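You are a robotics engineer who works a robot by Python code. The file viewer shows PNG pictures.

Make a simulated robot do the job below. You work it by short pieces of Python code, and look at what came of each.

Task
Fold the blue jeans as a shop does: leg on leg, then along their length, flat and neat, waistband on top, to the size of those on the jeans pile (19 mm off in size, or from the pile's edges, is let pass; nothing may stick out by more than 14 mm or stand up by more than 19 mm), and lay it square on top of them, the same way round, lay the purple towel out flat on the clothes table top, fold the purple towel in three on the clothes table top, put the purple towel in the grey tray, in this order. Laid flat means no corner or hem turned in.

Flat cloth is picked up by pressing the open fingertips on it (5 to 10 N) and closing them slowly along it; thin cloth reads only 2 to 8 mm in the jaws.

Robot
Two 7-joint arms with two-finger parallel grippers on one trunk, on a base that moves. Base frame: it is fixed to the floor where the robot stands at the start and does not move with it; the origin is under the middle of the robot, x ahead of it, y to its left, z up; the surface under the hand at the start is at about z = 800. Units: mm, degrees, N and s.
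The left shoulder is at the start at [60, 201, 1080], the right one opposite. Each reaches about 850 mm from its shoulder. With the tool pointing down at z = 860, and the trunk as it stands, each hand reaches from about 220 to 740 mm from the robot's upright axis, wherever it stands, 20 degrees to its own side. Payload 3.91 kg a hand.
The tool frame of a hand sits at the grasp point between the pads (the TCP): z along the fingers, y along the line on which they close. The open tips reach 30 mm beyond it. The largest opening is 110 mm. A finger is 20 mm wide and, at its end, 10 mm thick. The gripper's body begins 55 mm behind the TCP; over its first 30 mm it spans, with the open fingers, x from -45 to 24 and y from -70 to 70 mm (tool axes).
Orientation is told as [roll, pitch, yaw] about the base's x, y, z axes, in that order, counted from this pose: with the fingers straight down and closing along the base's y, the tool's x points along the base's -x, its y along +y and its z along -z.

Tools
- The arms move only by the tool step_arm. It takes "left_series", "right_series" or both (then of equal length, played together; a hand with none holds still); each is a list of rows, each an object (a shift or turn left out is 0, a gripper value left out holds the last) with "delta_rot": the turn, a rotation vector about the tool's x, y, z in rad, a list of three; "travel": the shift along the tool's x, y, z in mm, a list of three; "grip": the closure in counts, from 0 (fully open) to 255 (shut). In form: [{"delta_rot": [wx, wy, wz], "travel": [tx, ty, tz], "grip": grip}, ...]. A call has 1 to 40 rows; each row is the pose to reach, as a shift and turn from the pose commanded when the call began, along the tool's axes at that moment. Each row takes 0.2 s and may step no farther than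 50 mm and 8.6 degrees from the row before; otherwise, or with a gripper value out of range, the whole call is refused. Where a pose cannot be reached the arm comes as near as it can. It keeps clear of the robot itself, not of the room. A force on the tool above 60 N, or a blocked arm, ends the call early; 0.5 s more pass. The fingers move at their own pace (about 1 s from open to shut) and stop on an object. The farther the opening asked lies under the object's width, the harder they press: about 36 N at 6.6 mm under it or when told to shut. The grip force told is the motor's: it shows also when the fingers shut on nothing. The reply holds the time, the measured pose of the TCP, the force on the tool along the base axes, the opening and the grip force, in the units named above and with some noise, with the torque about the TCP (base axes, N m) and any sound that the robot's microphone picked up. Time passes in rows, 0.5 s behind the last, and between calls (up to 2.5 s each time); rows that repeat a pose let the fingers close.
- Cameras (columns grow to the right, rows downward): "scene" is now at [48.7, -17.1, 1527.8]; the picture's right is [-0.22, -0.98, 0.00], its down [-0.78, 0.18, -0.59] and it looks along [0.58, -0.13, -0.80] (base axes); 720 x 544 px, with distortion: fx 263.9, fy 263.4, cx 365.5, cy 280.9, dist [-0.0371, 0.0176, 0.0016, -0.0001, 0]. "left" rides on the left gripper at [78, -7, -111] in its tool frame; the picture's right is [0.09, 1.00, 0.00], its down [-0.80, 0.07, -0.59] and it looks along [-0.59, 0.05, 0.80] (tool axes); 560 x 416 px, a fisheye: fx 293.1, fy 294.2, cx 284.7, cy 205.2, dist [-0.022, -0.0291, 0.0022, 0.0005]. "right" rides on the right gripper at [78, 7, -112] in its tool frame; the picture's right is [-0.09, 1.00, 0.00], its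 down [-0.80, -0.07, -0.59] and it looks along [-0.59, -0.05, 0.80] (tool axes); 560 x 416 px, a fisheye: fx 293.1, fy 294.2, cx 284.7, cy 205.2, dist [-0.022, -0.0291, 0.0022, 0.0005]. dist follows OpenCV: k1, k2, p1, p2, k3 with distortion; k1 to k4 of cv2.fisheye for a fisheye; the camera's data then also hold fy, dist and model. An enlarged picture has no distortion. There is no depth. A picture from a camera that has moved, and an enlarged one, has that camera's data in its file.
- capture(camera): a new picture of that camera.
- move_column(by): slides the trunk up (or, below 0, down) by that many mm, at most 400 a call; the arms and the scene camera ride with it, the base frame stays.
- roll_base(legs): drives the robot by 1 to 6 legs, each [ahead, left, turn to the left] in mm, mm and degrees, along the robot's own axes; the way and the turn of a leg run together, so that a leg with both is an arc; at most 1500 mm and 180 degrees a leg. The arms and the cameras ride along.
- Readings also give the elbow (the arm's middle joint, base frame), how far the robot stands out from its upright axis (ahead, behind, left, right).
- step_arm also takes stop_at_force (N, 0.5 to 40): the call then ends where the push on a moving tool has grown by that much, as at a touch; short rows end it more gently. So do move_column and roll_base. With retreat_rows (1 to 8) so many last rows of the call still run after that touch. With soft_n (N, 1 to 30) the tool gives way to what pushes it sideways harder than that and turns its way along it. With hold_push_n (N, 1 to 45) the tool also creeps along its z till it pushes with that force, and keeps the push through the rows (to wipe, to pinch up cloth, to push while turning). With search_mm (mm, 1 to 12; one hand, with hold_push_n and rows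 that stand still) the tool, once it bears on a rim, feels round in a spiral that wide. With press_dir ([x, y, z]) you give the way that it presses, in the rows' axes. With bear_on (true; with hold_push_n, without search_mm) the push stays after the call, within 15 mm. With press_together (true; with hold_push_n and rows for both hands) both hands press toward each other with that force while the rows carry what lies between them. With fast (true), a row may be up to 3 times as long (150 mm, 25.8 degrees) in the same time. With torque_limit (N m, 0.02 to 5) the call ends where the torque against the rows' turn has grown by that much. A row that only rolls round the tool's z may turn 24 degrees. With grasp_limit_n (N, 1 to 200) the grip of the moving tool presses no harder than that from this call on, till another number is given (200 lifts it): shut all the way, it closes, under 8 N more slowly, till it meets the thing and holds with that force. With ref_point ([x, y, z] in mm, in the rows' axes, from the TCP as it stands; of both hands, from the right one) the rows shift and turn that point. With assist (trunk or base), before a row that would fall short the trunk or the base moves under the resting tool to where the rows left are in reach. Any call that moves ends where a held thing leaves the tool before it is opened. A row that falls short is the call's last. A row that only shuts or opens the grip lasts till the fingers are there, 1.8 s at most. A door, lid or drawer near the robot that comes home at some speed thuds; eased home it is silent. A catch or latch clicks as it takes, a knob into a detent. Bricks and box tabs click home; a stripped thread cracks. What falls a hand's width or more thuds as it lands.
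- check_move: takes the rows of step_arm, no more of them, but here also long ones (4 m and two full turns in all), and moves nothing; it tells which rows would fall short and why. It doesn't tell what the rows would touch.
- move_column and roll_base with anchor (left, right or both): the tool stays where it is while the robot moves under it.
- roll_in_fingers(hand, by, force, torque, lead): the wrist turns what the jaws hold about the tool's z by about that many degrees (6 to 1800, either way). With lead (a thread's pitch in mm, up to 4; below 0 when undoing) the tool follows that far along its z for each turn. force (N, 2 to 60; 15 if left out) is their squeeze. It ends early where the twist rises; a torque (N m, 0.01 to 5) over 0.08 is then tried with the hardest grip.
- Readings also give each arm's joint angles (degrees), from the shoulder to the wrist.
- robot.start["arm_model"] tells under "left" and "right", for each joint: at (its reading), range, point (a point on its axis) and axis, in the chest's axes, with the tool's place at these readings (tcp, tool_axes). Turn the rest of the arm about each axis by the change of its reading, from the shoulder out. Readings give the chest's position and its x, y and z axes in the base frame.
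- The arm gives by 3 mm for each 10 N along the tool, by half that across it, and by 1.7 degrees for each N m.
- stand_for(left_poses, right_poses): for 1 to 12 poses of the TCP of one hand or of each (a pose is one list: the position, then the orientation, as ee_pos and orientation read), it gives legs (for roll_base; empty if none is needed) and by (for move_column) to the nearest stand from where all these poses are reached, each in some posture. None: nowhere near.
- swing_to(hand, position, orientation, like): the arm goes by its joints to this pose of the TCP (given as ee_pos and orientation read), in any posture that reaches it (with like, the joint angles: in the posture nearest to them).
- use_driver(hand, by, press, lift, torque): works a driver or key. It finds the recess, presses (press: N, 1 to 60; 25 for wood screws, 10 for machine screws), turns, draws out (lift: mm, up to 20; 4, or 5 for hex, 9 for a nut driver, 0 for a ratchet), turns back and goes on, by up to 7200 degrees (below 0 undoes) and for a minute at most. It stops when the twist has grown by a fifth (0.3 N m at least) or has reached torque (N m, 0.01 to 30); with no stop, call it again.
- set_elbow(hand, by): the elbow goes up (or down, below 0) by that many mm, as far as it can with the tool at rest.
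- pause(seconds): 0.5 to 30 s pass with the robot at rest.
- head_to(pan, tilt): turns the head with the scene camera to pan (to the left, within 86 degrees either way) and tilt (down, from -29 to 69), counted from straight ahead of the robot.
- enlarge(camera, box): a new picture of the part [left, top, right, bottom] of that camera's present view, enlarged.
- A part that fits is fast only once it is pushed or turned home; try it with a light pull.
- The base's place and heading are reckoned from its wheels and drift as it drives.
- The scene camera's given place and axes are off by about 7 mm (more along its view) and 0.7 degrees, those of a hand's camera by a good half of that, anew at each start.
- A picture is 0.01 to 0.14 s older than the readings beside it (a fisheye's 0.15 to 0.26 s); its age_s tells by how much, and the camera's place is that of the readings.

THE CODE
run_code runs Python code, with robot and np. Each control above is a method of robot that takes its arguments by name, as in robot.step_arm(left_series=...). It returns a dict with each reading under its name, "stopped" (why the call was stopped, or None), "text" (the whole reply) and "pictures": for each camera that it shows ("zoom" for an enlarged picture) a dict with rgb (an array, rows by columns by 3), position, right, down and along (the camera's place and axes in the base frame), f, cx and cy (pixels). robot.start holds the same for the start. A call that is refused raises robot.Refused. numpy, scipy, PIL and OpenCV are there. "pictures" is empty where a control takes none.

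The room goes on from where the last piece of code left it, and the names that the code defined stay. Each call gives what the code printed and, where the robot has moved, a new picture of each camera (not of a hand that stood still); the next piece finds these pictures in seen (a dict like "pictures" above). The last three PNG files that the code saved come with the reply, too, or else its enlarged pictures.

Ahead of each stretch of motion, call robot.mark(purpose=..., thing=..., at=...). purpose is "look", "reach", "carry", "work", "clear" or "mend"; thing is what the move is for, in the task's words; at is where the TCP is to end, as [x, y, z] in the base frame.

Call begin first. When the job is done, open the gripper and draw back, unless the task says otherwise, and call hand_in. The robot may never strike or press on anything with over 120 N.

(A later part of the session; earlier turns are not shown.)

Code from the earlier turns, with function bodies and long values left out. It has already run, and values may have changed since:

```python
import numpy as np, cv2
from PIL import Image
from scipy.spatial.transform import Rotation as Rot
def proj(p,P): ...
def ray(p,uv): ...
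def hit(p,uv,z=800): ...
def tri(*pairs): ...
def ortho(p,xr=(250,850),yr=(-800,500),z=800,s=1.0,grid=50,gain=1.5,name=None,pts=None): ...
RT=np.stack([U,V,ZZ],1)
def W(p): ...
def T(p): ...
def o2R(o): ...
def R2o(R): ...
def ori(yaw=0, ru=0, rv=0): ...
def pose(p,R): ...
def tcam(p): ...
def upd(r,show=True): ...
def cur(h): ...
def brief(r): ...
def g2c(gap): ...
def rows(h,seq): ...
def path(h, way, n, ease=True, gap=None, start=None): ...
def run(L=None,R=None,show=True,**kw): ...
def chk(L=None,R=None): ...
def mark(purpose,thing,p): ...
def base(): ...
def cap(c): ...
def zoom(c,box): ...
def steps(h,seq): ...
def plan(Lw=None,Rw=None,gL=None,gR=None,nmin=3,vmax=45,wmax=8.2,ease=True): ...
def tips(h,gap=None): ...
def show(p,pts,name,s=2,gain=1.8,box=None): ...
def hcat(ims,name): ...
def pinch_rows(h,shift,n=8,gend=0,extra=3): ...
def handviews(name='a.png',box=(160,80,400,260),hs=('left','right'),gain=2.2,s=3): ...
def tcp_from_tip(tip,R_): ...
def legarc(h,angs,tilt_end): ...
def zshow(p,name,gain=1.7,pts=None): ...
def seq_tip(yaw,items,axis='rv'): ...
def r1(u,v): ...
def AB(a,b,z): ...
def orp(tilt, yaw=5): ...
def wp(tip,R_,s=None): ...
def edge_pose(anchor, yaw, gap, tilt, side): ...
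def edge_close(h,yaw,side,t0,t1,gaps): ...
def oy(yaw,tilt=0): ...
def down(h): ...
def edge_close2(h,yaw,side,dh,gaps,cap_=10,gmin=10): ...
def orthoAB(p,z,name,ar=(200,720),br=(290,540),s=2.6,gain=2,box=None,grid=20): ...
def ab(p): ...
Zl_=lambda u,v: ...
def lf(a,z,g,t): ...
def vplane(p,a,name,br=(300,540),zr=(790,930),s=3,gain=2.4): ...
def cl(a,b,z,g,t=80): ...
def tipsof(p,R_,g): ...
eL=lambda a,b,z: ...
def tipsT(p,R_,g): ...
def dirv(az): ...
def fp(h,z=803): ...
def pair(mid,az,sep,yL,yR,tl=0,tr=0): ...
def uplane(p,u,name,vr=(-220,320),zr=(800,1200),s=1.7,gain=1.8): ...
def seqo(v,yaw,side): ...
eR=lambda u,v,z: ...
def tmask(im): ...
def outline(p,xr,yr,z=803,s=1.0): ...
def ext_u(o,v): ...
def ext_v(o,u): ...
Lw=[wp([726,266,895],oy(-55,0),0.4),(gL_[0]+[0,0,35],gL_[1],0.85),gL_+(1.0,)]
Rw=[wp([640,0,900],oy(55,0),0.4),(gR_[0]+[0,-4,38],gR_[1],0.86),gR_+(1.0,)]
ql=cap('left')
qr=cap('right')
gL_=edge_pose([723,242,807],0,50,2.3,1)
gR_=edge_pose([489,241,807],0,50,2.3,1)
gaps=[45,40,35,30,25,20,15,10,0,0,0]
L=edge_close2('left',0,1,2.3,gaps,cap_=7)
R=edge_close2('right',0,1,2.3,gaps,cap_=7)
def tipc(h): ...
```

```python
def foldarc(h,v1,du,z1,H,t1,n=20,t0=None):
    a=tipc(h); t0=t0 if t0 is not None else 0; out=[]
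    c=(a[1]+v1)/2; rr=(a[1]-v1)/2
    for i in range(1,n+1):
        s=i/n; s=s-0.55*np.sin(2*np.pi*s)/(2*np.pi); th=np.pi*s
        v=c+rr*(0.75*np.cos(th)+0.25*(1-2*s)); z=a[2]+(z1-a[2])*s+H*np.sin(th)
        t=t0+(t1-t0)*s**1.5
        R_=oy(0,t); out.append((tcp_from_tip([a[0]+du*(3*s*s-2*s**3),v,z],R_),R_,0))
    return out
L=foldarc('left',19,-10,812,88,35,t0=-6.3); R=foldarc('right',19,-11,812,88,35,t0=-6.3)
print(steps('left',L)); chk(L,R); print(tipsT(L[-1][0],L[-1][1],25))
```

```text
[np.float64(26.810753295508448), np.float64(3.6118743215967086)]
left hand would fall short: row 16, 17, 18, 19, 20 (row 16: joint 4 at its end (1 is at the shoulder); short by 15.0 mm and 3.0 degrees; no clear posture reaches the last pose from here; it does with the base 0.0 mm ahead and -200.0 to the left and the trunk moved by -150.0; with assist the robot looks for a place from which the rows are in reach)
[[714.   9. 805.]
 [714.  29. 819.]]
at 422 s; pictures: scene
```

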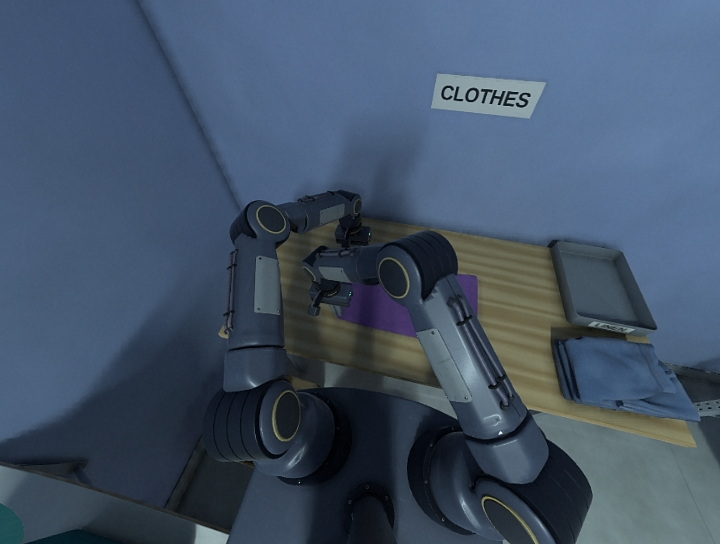

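```python
def foldarc(h,v1,du,z1,H,t1,n=20,t0=0,pit=0):
    a=tipc(h); out=[]
    c=(a[1]+v1)/2; rr=(a[1]-v1)/2
    for i in range(1,n+1):
        s=i/n; s=s-0.55*np.sin(2*np.pi*s)/(2*np.pi); th=np.pi*s
        v=c+rr*(0.75*np.cos(th)+0.25*(1-2*s)); z=a[2]+(z1-a[2])*s+H*np.sin(th)
        t=t0+(t1-t0)*s**1.5
        R_=oy(0,t)@Rot.from_euler('y',pit*s,degrees=True).as_matrix(); out.append((tcp_from_tip([a[0]+du*(3*s*s-2*s**3),v,z],R_),R_,0))
    return out
for t1,pit in[(12,0),(18,0),(24,0),(30,-8),(30,-12)]:
    L=foldarc('left',19,-10,811,88,t1,t0=-6.3,pit=pit); print(t1,pit,np.round((RT.T@L[-1][1])[:,2],2)); chk(L,R)
```

```text
12 0 [-0.    0.21 -0.98]
every row is in reach
18 0 [ 0.    0.31 -0.95]
every row is in reach
24 0 [ 0.    0.41 -0.91]
left hand would fall short: row 18, 19, 20 (row 18: joint 4 at its end (1 is at the shoulder); short by 5.0 mm and 1.0 degrees; no clear posture reaches the last pose from here; it does with the base 71.0 mm ahead and -71.0 to the left and the trunk moved by -150.0; with assist the robot looks for a place from which the rows are in reach)
30 -8 [ 0.14  0.5  -0.86]
every row is in reach
30 -12 [ 0.21  0.49 -0.85]
every row is in reach
at 422 s; pictures: scene
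```

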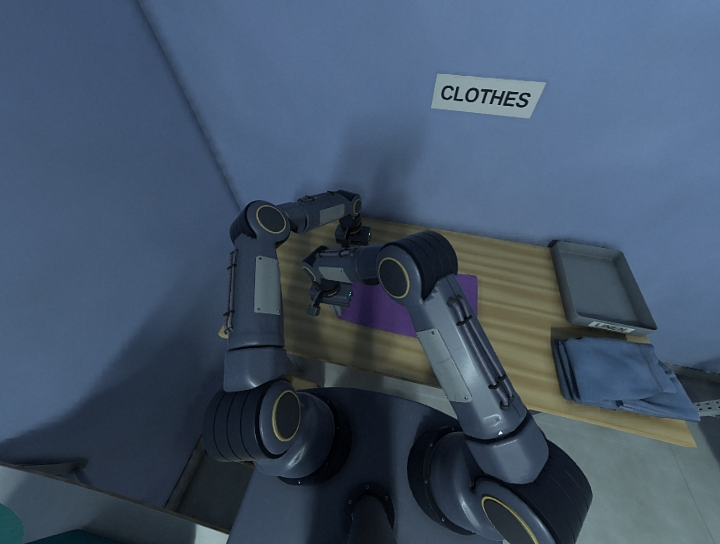

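```python
L=foldarc('left',19,-10,812,88,28,t0=-6.3,pit=-10); R=foldarc('right',19,-11,812,88,28,t0=-6.3); chk(L,R)
mark('work','purple towel',L[-1][0])
r=run(L,R)
T4=zoom('scene',[290,180,560,400]); ortho(T4,xr=(400,800),yr=(-220,300),z=805,s=1.9,name='a.png',gain=1.8,grid=20)
handviews('b.png',box=(120,20,480,260),s=2)
print(tipc('left'),tipc('right'))
```

```text
every row is in reach
t 427.2 stopped: None
  left [708.5   2.3 836.3] ypr [ -5.3  27.4 -11.2] F [-0.3 -0.4  2.1] gap 3.9 gf 36.0 q [-28, 94, 10, 27, -57, 83, 44]
  right [477.6   3.5 836.3] ypr [ 0.1 27.9 -0.1] F [ 0.3 -1.   1.8] gap 4.5 gf 23.2 q [8, 50, 16, 118, -19, 13, 22]
  > left joints allow a turn about the tool's z of: [210.0, -130.0]
  > right joints allow a turn about the tool's z of: [230.0, -240.0]
  > stops so far: 2, the hardest at 65 N
[713.64242784  16.05117568 810.16510776] [477.61904767  17.51674507 809.78719262]
at 427 s; pictures: scene, right, left, a.png, b.png
```

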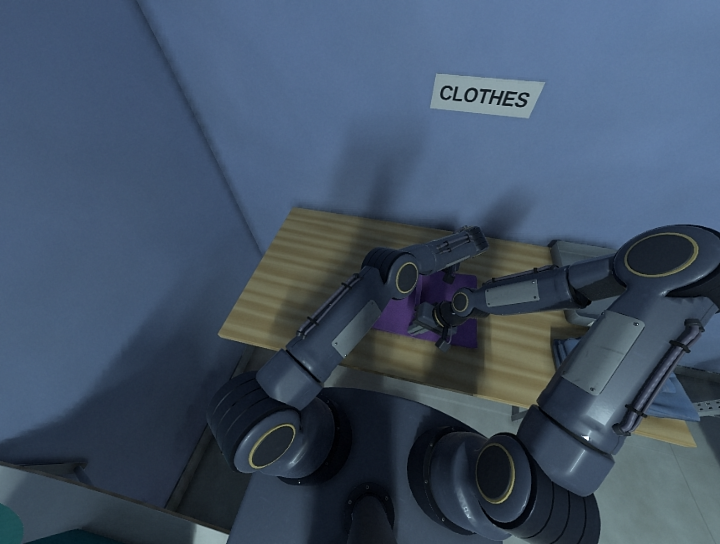

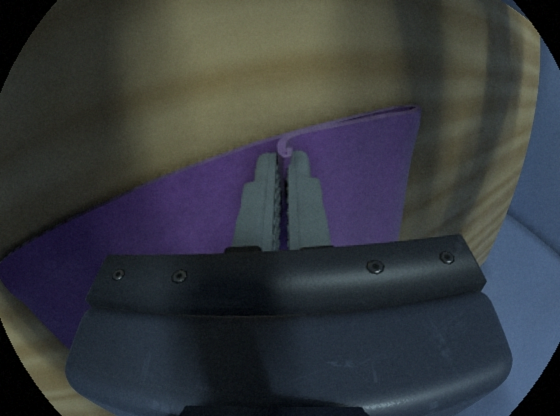

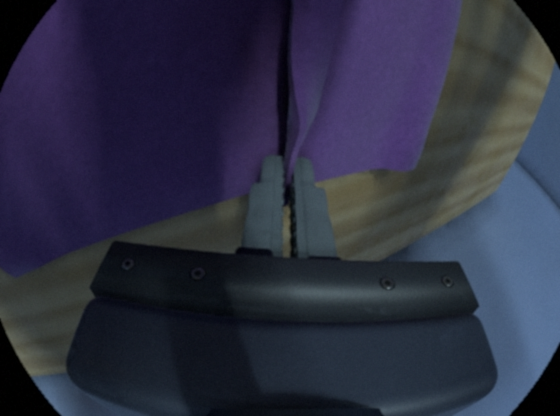

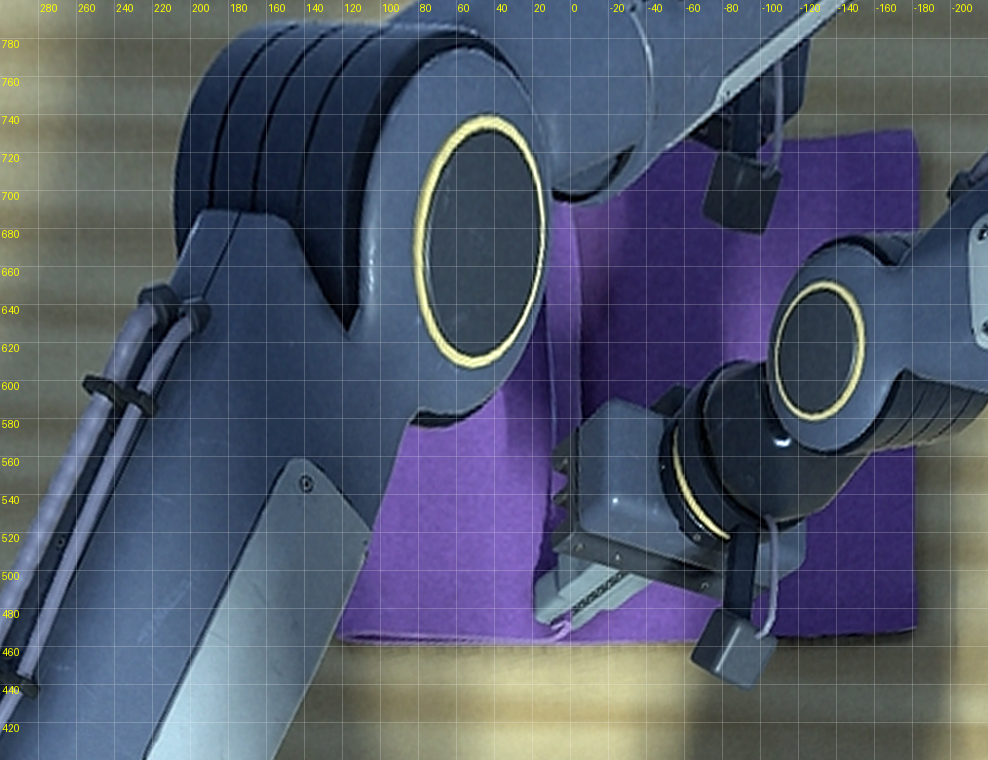

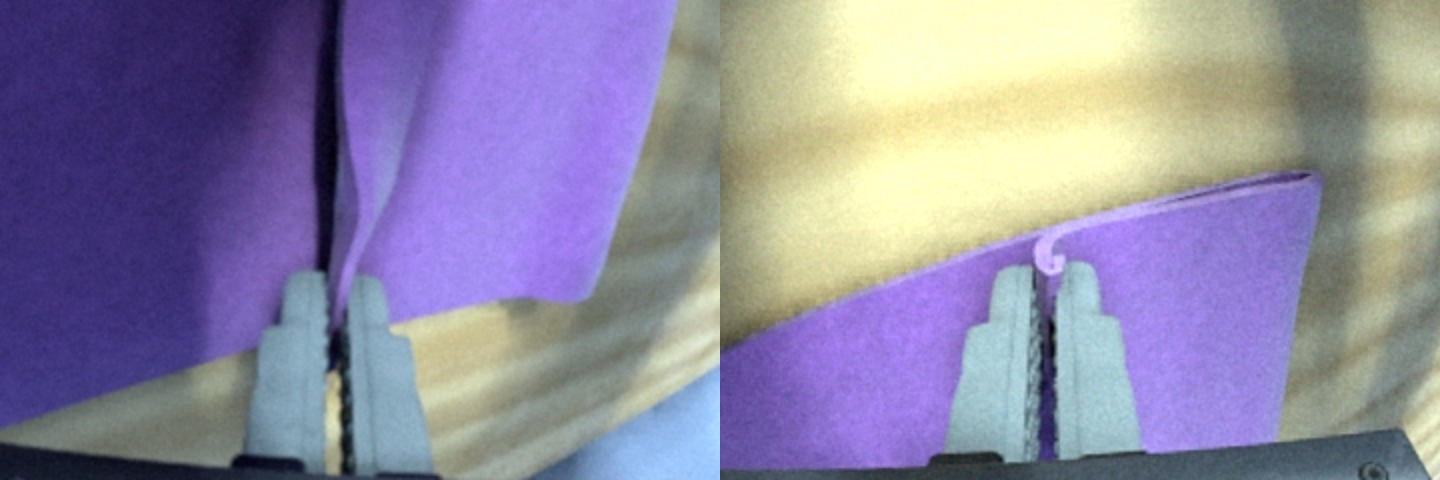

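```python
def epose(anchor,t,g,sgn,pit=0):
    # anchor: inner tip edge of the finger on the tool's sgn*y side
    R_=oy(0,t)@Rot.from_euler('y',pit,degrees=True).as_matrix(); Rt=RT.T@R_
    return (np.asarray(anchor,float)-Rt[:,1]*sgn*max(g,4.5)/2-Rt[:,2]*30,R_,g)
st=[(15,812.5,24,0),(15,812.5,18,11),(15,812.5,13,20),(14,812.5,9,30),(13,812.5,7,40),(12,812.5,6,50),(12,812.5,6,50)]
L=[epose([713.5,v,z+1],t,g,1,-10+i) for i,(v,z,t,g) in enumerate(st)]; R=[epose([477.6,v,z],t,g,1) for v,z,t,g in st]
print(steps('left',L)); chk(L,R); print(tipsT(*L[-1]))
mark('clear','purple towel',L[-1][0])
r=run(L,R)
handviews('b.png',box=(120,20,480,260),s=2)
```

```text
[np.float64(5.525037838440214), np.float64(6.082687397527068)]
every row is in reach
[[714. -38. 808.]
 [714.  12. 814.]]
t 429.7 stopped: None
  left [712.1 -13.9 839.7] ypr [-0.2  6.4 -3.9] F [-0.2 -0.6  0.3] gap 49.6 gf 0.0 q [-21, 88, 19, 33, -48, 74, 41]
  right [477.6 -15.4 839.3] ypr [0.  5.9 0.4] F [ 0.3 -0.1  0.4] gap 50.4 gf 0.1 q [-22, 48, -7, 116, -22, 22, 38]
  > left joints allow a turn about the tool's z of: [210.0, -140.0]
  > right joints allow a turn about the tool's z of: [210.0, -250.0]
  > stops so far: 2, the hardest at 65 N
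at 430 s; pictures: scene, right, left, b.png
```

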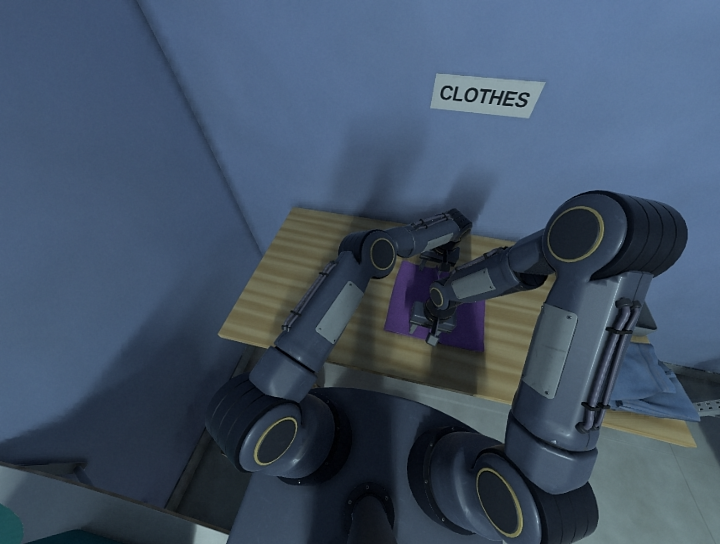

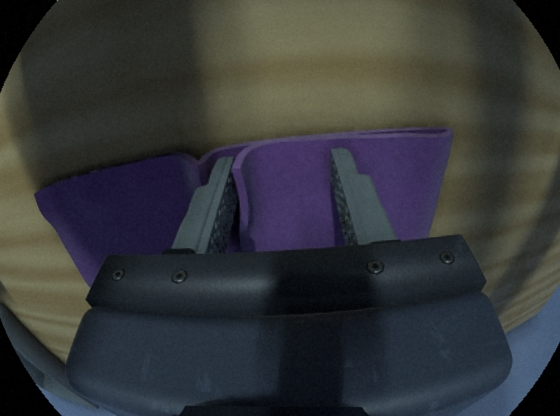

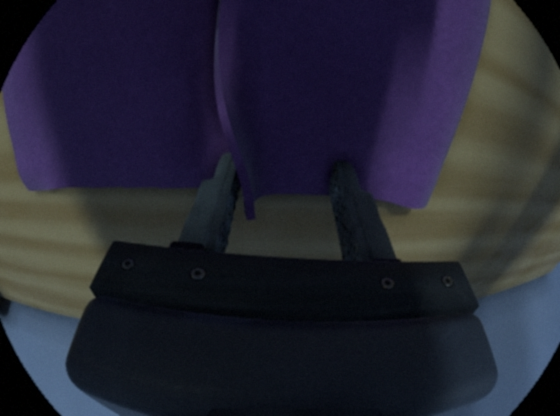

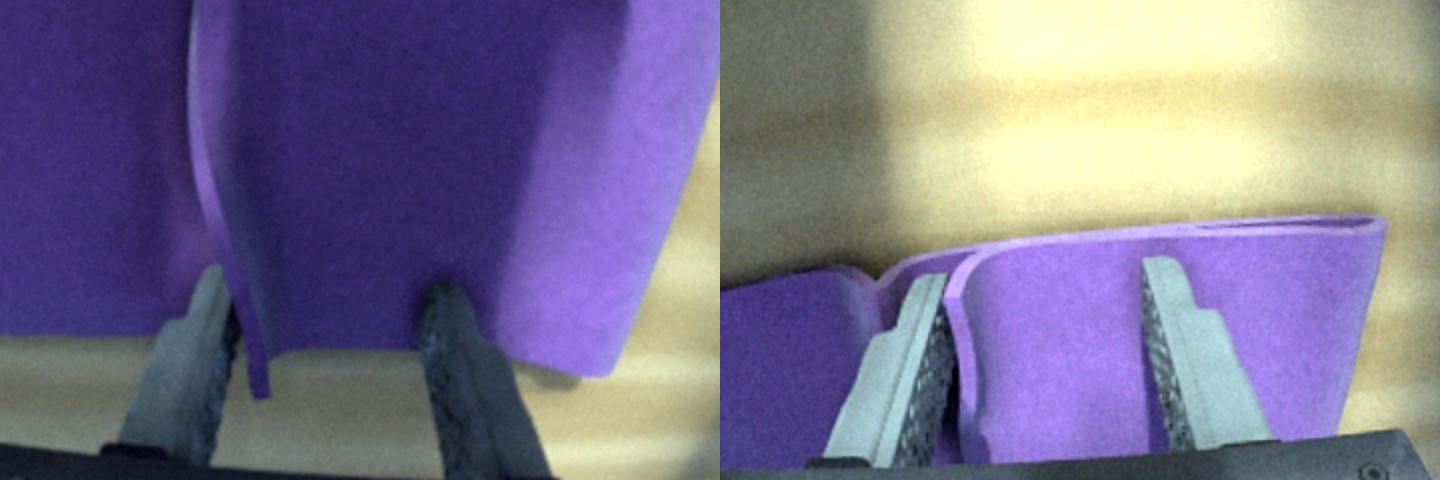

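```python
T4=zoom('scene',[340,220,540,380]); ortho(T4,xr=(400,800),yr=(-260,200),z=805,s=1.9,name='a.png',gain=1.8,grid=20)
ql=cap('left'); qr=cap('right')
ortho(ql,xr=(600,780),yr=(-240,140),z=805,s=2.5,name='b.png',gain=2.2,grid=20)
ortho(qr,xr=(420,600),yr=(-240,140),z=805,s=2.5,name='c.png',gain=2.6,grid=20)
```

```text
at 430 s; pictures: a.png, b.png, c.png
```

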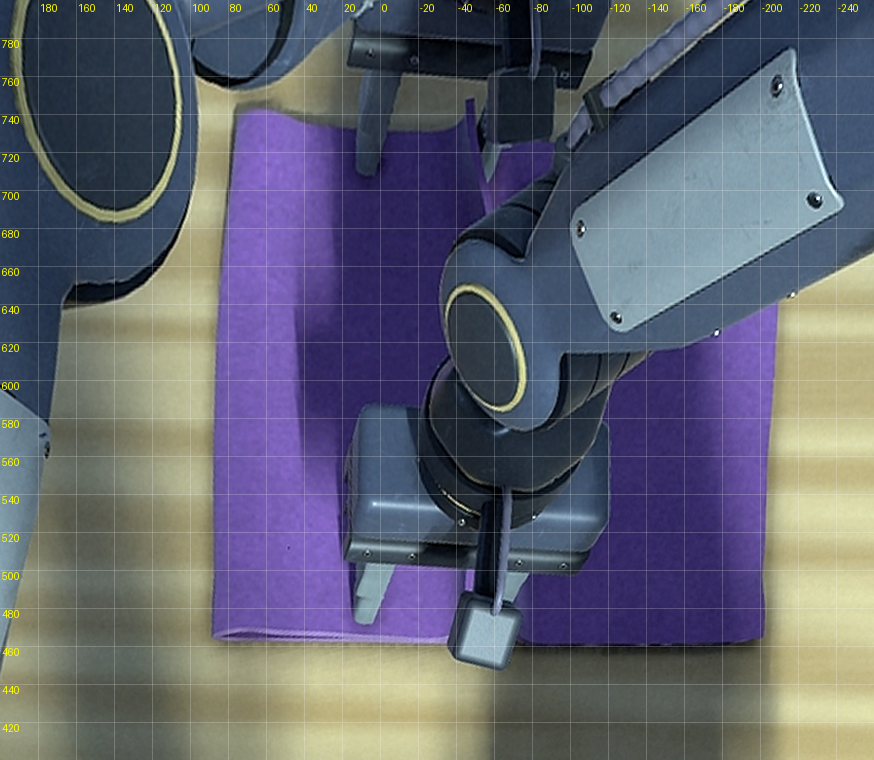

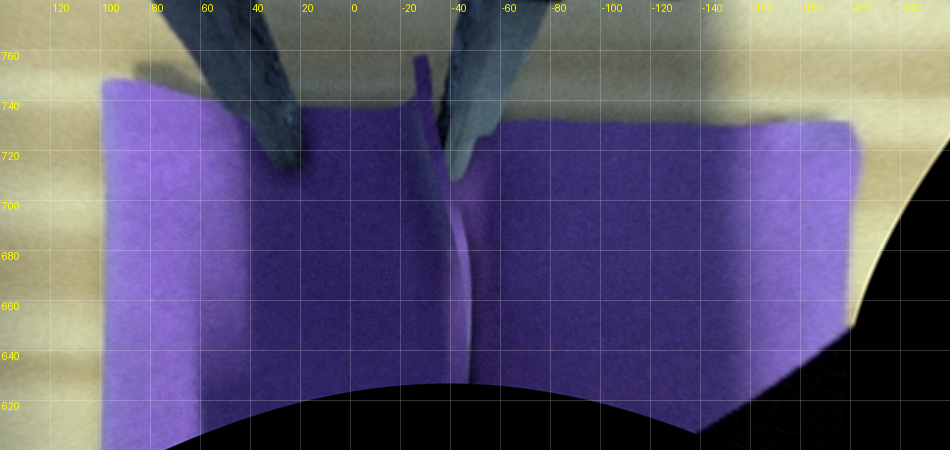

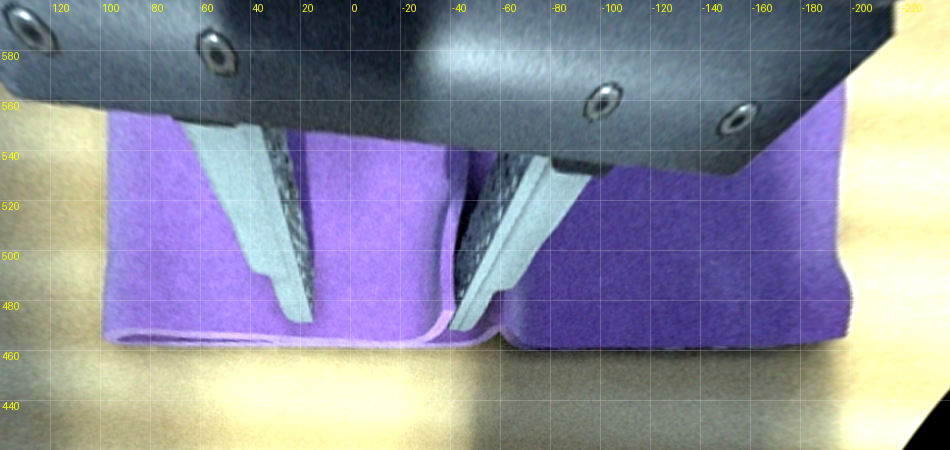

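```python
st=[(12,816,5,50),(9,822,4,50),(3,831,3,50),(-3,840,2.3,50),(-6,845,2.3,50)]
L=[epose([713.5,v,z+1],t,g,1,-4) for i,(v,z,t,g) in enumerate(st)]; R=[epose([477.6,v,z],t,g,1) for v,z,t,g in st]
mark('clear','purple towel',L[-1][0])
r=run(L,R)
handviews('b.png',box=(120,20,480,260),s=2)
ql=cap('left'); qr=cap('right')
ortho(ql,xr=(600,780),yr=(-240,140),z=805,s=2.5,name='a.png',gain=2.2,grid=20)
ortho(qr,xr=(420,600),yr=(-240,140),z=805,s=2.5,name='c.png',gain=2.6,grid=20)
```

```text
t 431.2 stopped: None
  left [711.4 -31.7 874. ] ypr [-0.4  2.3 -3.8] F [ 0.1 -0.6  0.1] gap 49.6 gf 0.0 q [-22, 85, 22, 33, -46, 75, 40]
  right [477.1 -31.6 873.8] ypr [ 0.   2.2 -0.1] F [ 0.4 -0.   0.2] gap 50.4 gf 0.0 q [-24, 42, -8, 117, -24, 29, 41]
  > left joints allow a turn about the tool's z of: [210.0, -140.0]
  > right joints allow a turn about the tool's z of: [210.0, -250.0]
  > stops so far: 2, the hardest at 65 N
at 431 s; pictures: scene, right, left, b.png, a.png, c.png
```

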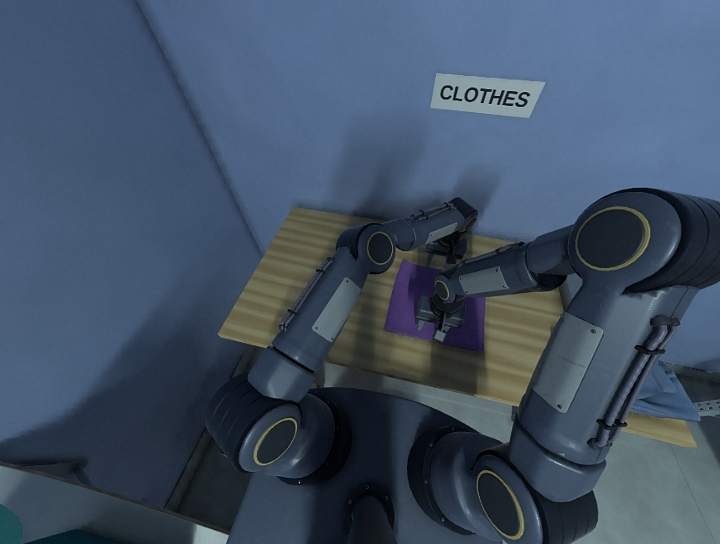

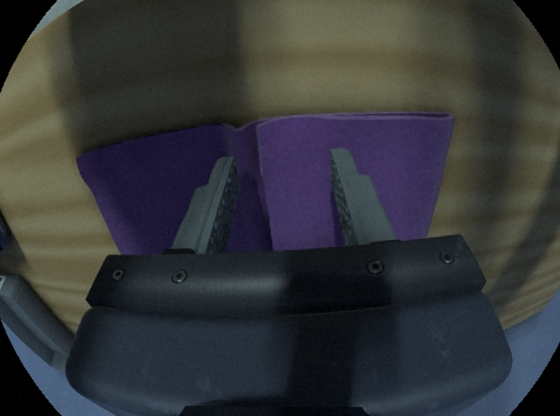

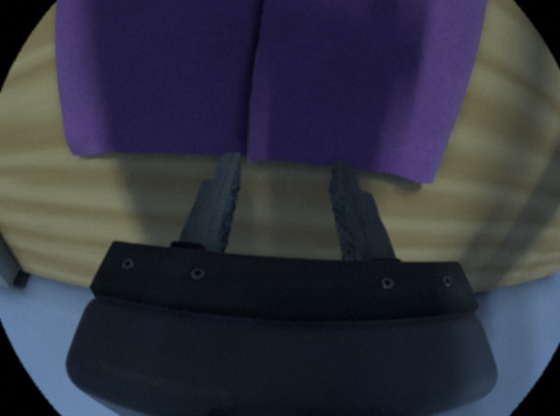

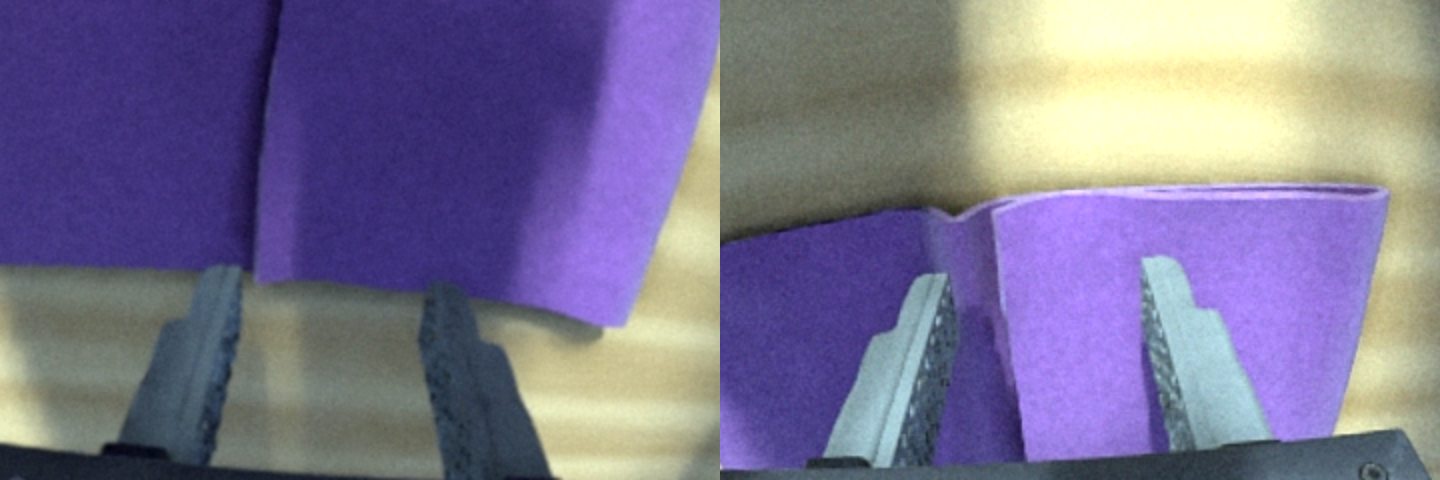

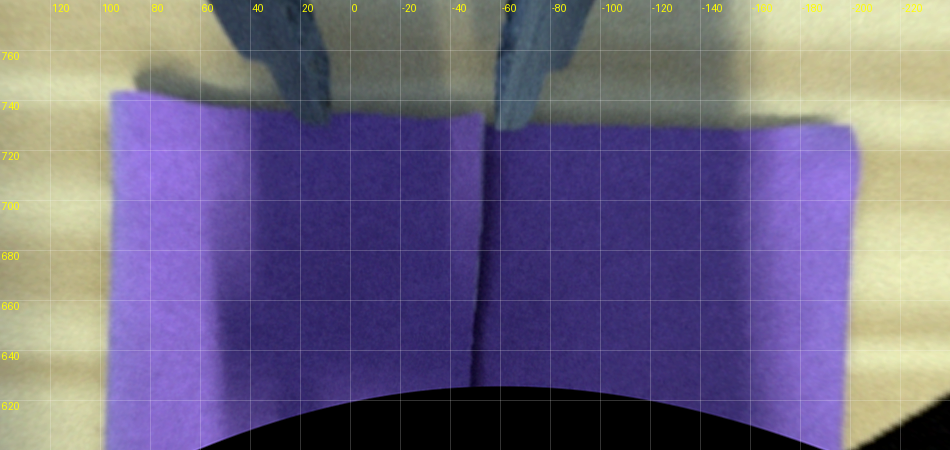

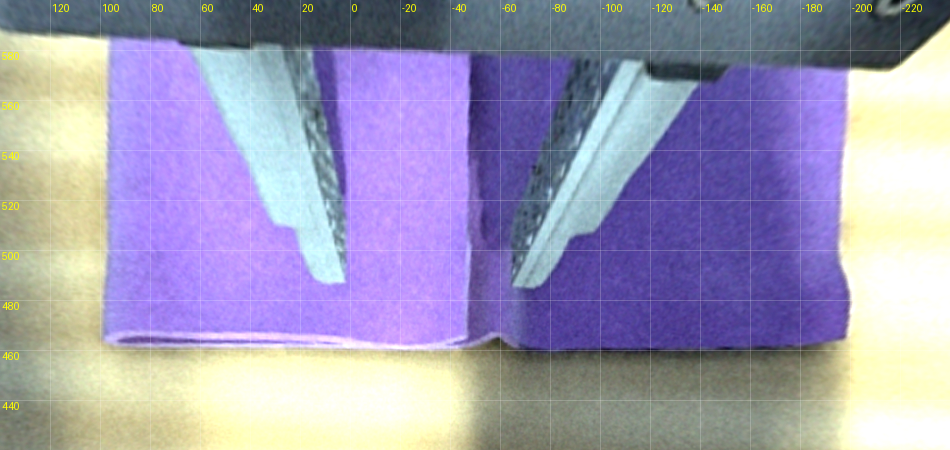

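```python
mark('reach','purple towel',[712,-190,874])
r=upd(robot.roll_base(legs=[[0,-175,-1.1]])); print(base())
ql=cap('left'); qr=cap('right')
ortho(ql,xr=(630,770),yr=(-250,-110),z=804,s=4,name='a.png',gain=2.2,grid=10,pts=fp('left'))
ortho(qr,xr=(420,560),yr=(-250,-110),z=804,s=4,name='b.png',gain=2.6,grid=10,pts=fp('right'))
hcat([Image.open('a.png').copy(),Image.open('b.png').copy()],'b.png')
T4=zoom('scene',[230,190,470,380]); ortho(T4,xr=(400,800),yr=(-260,200),z=805,s=1.9,name='a.png',gain=1.8,grid=20)
```

```text
t 433.0 stopped: None
  left [ 709.8 -223.   874.4] ypr [-1.9  2.2 -3.9] F [-0.1 -0.9  0.1] gap 49.6 gf 0.1 q [-22, 85, 22, 33, -46, 75, 40]
  right [ 476.1 -217.   874. ] ypr [-1.6  2.2 -0.2] F [0.3 0.1 0.2] gap 50.4 gf 0.0 q [-24, 42, -8, 117, -24, 29, 41]
  > stops so far: 2, the hardest at 65 N
(array([  88., -122.]), -0.5)
at 433 s; pictures: scene, right, left, b.png, a.png
```

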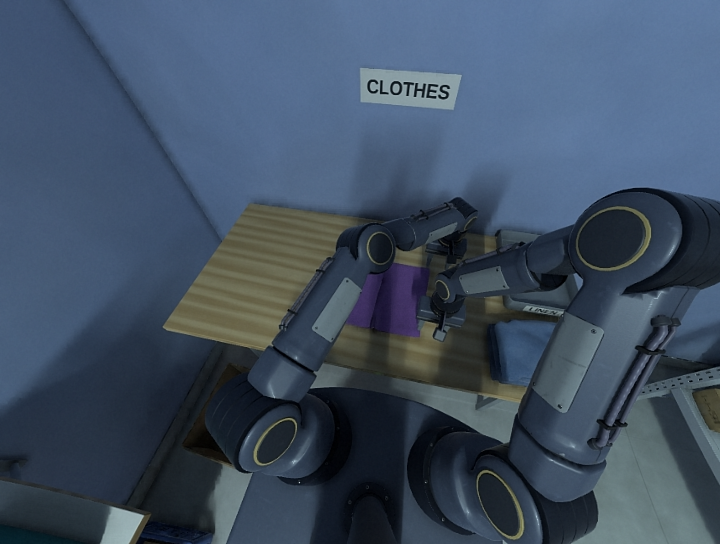

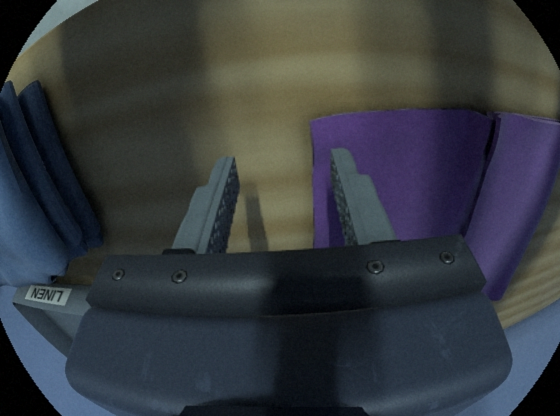

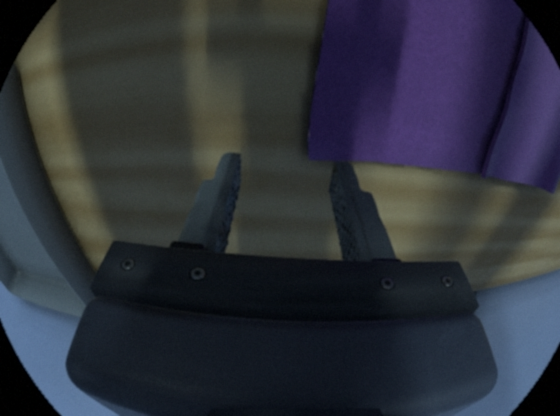

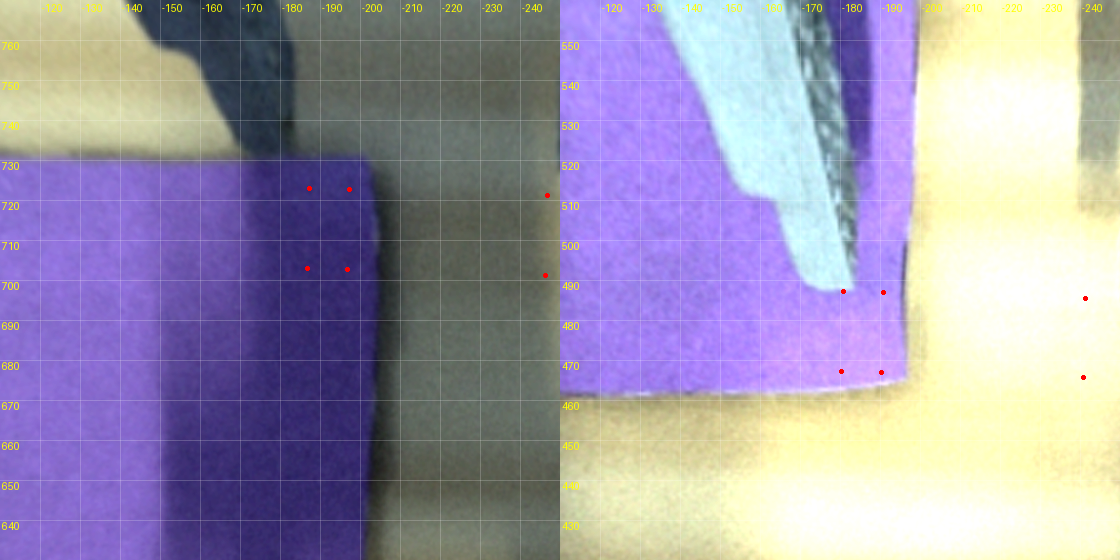

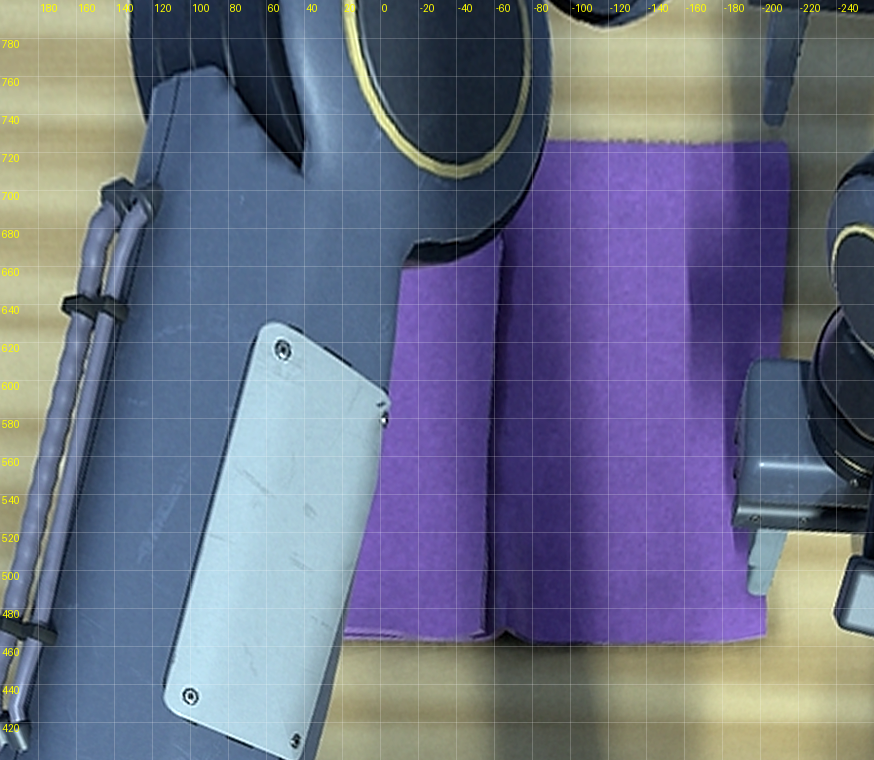

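```python
gL_=edge_pose([714,-167,809],0,50,2.3,-1); gR_=edge_pose([479,-160,809],0,50,2.3,-1)
print(tipsT(*gL_,50),tipsT(*gR_,50))
L,R=plan([(gL_[0]+[0,-2,20],gL_[1],0.6),gL_+(1.0,)],[(gR_[0]+[0,-2,20],gR_[1],0.6),gR_+(1.0,)],nmin=6); chk(L,R)
mark('reach','purple towel',gL_[0])
r=run(L,R,show=False)
mark('work','purple towel',gL_[0])
r=run([gL_+(None,)]*6,[gR_+(None,)]*6,hold_push_n=7)
gaps=[45,40,35,30,25,20,15,10,0,0,0]
L=edge_close2('left',0,-1,2.3,gaps,cap_=7); R=edge_close2('right',0,-1,2.3,gaps,cap_=7)
r=run(L,R,hold_push_n=7)
handviews('a.png')
print(tipc('left'),tipc('right'))
```

```text
[[ 714. -217.  807.]
 [ 714. -167.  809.]] [[ 479. -210.  807.]
 [ 479. -160.  809.]]
every row is in reach
t 436.6 stopped: None
  left [ 714.4 -193.4  831.8] ypr [0.  2.9 0.1] F [-0.4 -1.5  7.7] gap 49.6 gf 0.0 q [-18, 90, 21, 29, -44, 76, 37]
  right [ 479.  -186.1  831.8] ypr [-0.1  2.5 -0.1] F [-0.4 -0.6  7.2] gap 50.4 gf 0.1 q [-26, 51, -9, 113, -25, 24, 43]
  > left joints allow a turn about the tool's z of: [210.0, -140.0]
  > right joints allow a turn about the tool's z of: [210.0, -250.0]
  > stops so far: 2, the hardest at 65 N
t 443.8 stopped: None
  left [ 714.5 -175.5  832.4] ypr [-0.1  6.  -0. ] F [-1.2 -1.8  6.6] gap 5.0 gf 23.4 q [-18, 88, 19, 31, -45, 77, 37]
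  right [ 480.  -167.5  833.4] ypr [ 0.3  6.6 -0.3] F [1.9 0.3 7.3] gap 3.4 gf 13.7 q [-24, 51, -5, 113, -23, 22, 42]
  > left joints allow a turn about the tool's z of: [210.0, -140.0]
  > right joints allow a turn about the tool's z of: [210.0, -250.0]
  > stops so far: 2, the hardest at 65 N
[ 714.53419637 -172.35361954  802.56434314] [ 480.11554333 -164.0485492   803.59922554]
at 444 s; pictures: scene, right, left, a.png
```

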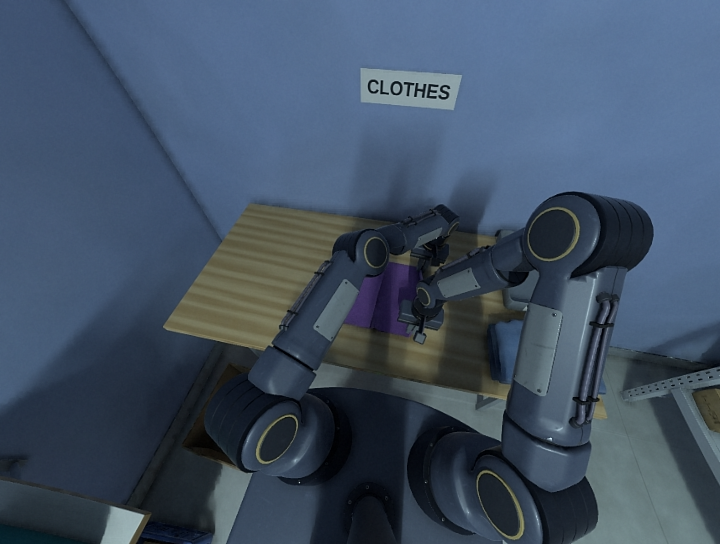

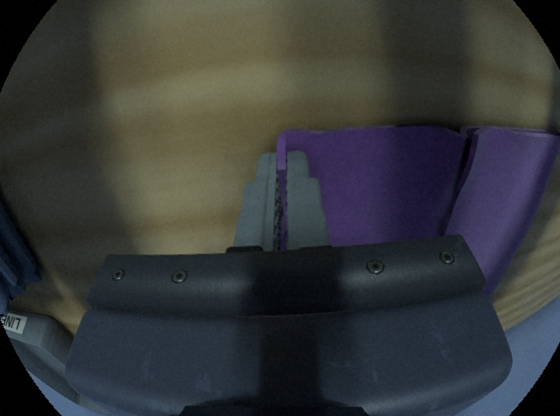

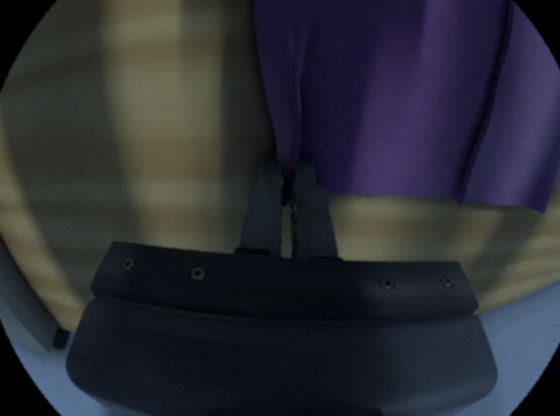

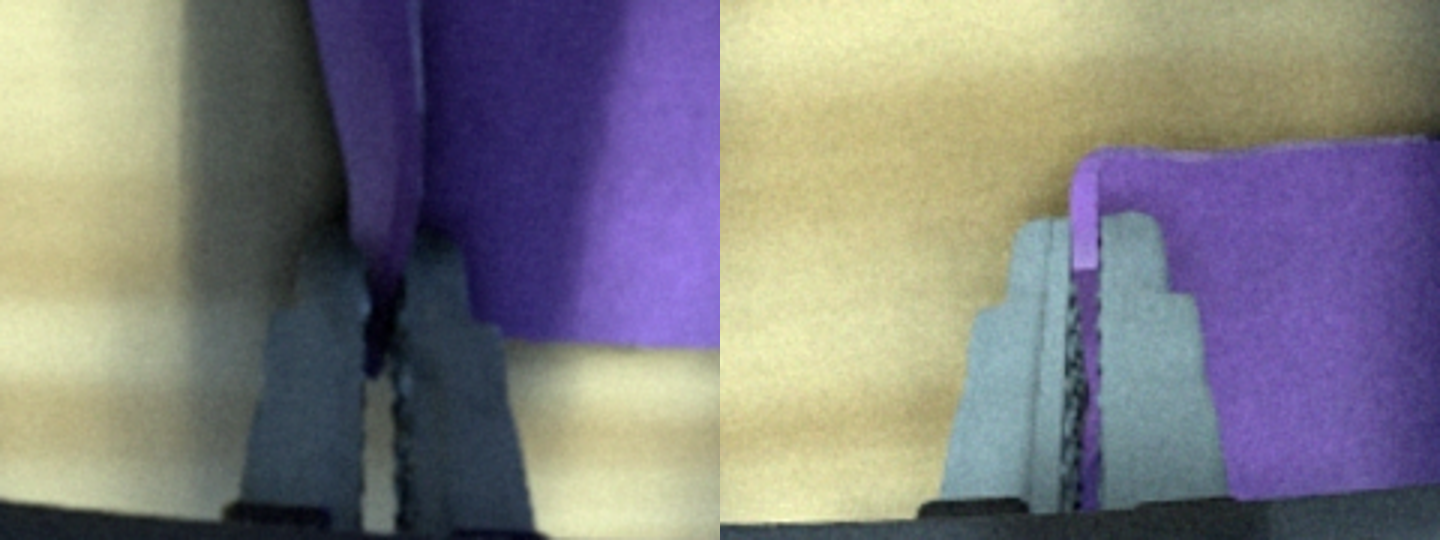

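```python
L=foldarc('left',46,3,820,84,-22,t0=6.0); R=foldarc('right',52,0,820,84,-22,t0=6.5); chk(L,R)
print(tipsT(L[-1][0],L[-1][1],25))
mark('work','purple towel',L[-1][0])
r=run(L,R)
handviews('b.png',box=(80,20,440,260),s=2)
ql=cap('left'); qr=cap('right')
ortho(ql,xr=(600,780),yr=(-120,160),z=810,s=2.5,name='a.png',gain=2.2,grid=20)
ortho(qr,xr=(420,600),yr=(-120,160),z=810,s=2.5,name='c.png',gain=2.6,grid=20)
hcat([Image.open('a.png').copy(),Image.open('c.png').copy()],'a.png')
print(tipc('left'),tipc('right'))
```

```text
every row is in reach
[[718.  34. 825.]
 [718.  58. 815.]]
t 448.9 stopped: None
  left [716.5  57.5 844.9] ypr [  0.1 -21.9  -0.1] F [-0.5  0.   1.2] gap 4.2 gf 35.8 q [22, 68, 32, 58, -32, 61, 8]
  right [479.5  64.1 845.2] ypr [  0.  -22.1   0.2] F [ 0.6 -0.4  0.5] gap 3.4 gf 13.0 q [-55, 84, -6, 56, -18, 76, 63]
  > left joints allow a turn about the tool's z of: [190.0, -190.0]
  > right joints allow a turn about the tool's z of: [130.0, -250.0]
  > stops so far: 2, the hardest at 65 N
[716.56988538  46.30313864 817.06495478] [479.44937052  52.86016535 817.40431042]
at 449 s; pictures: scene, right, left, b.png, c.png, a.png
```

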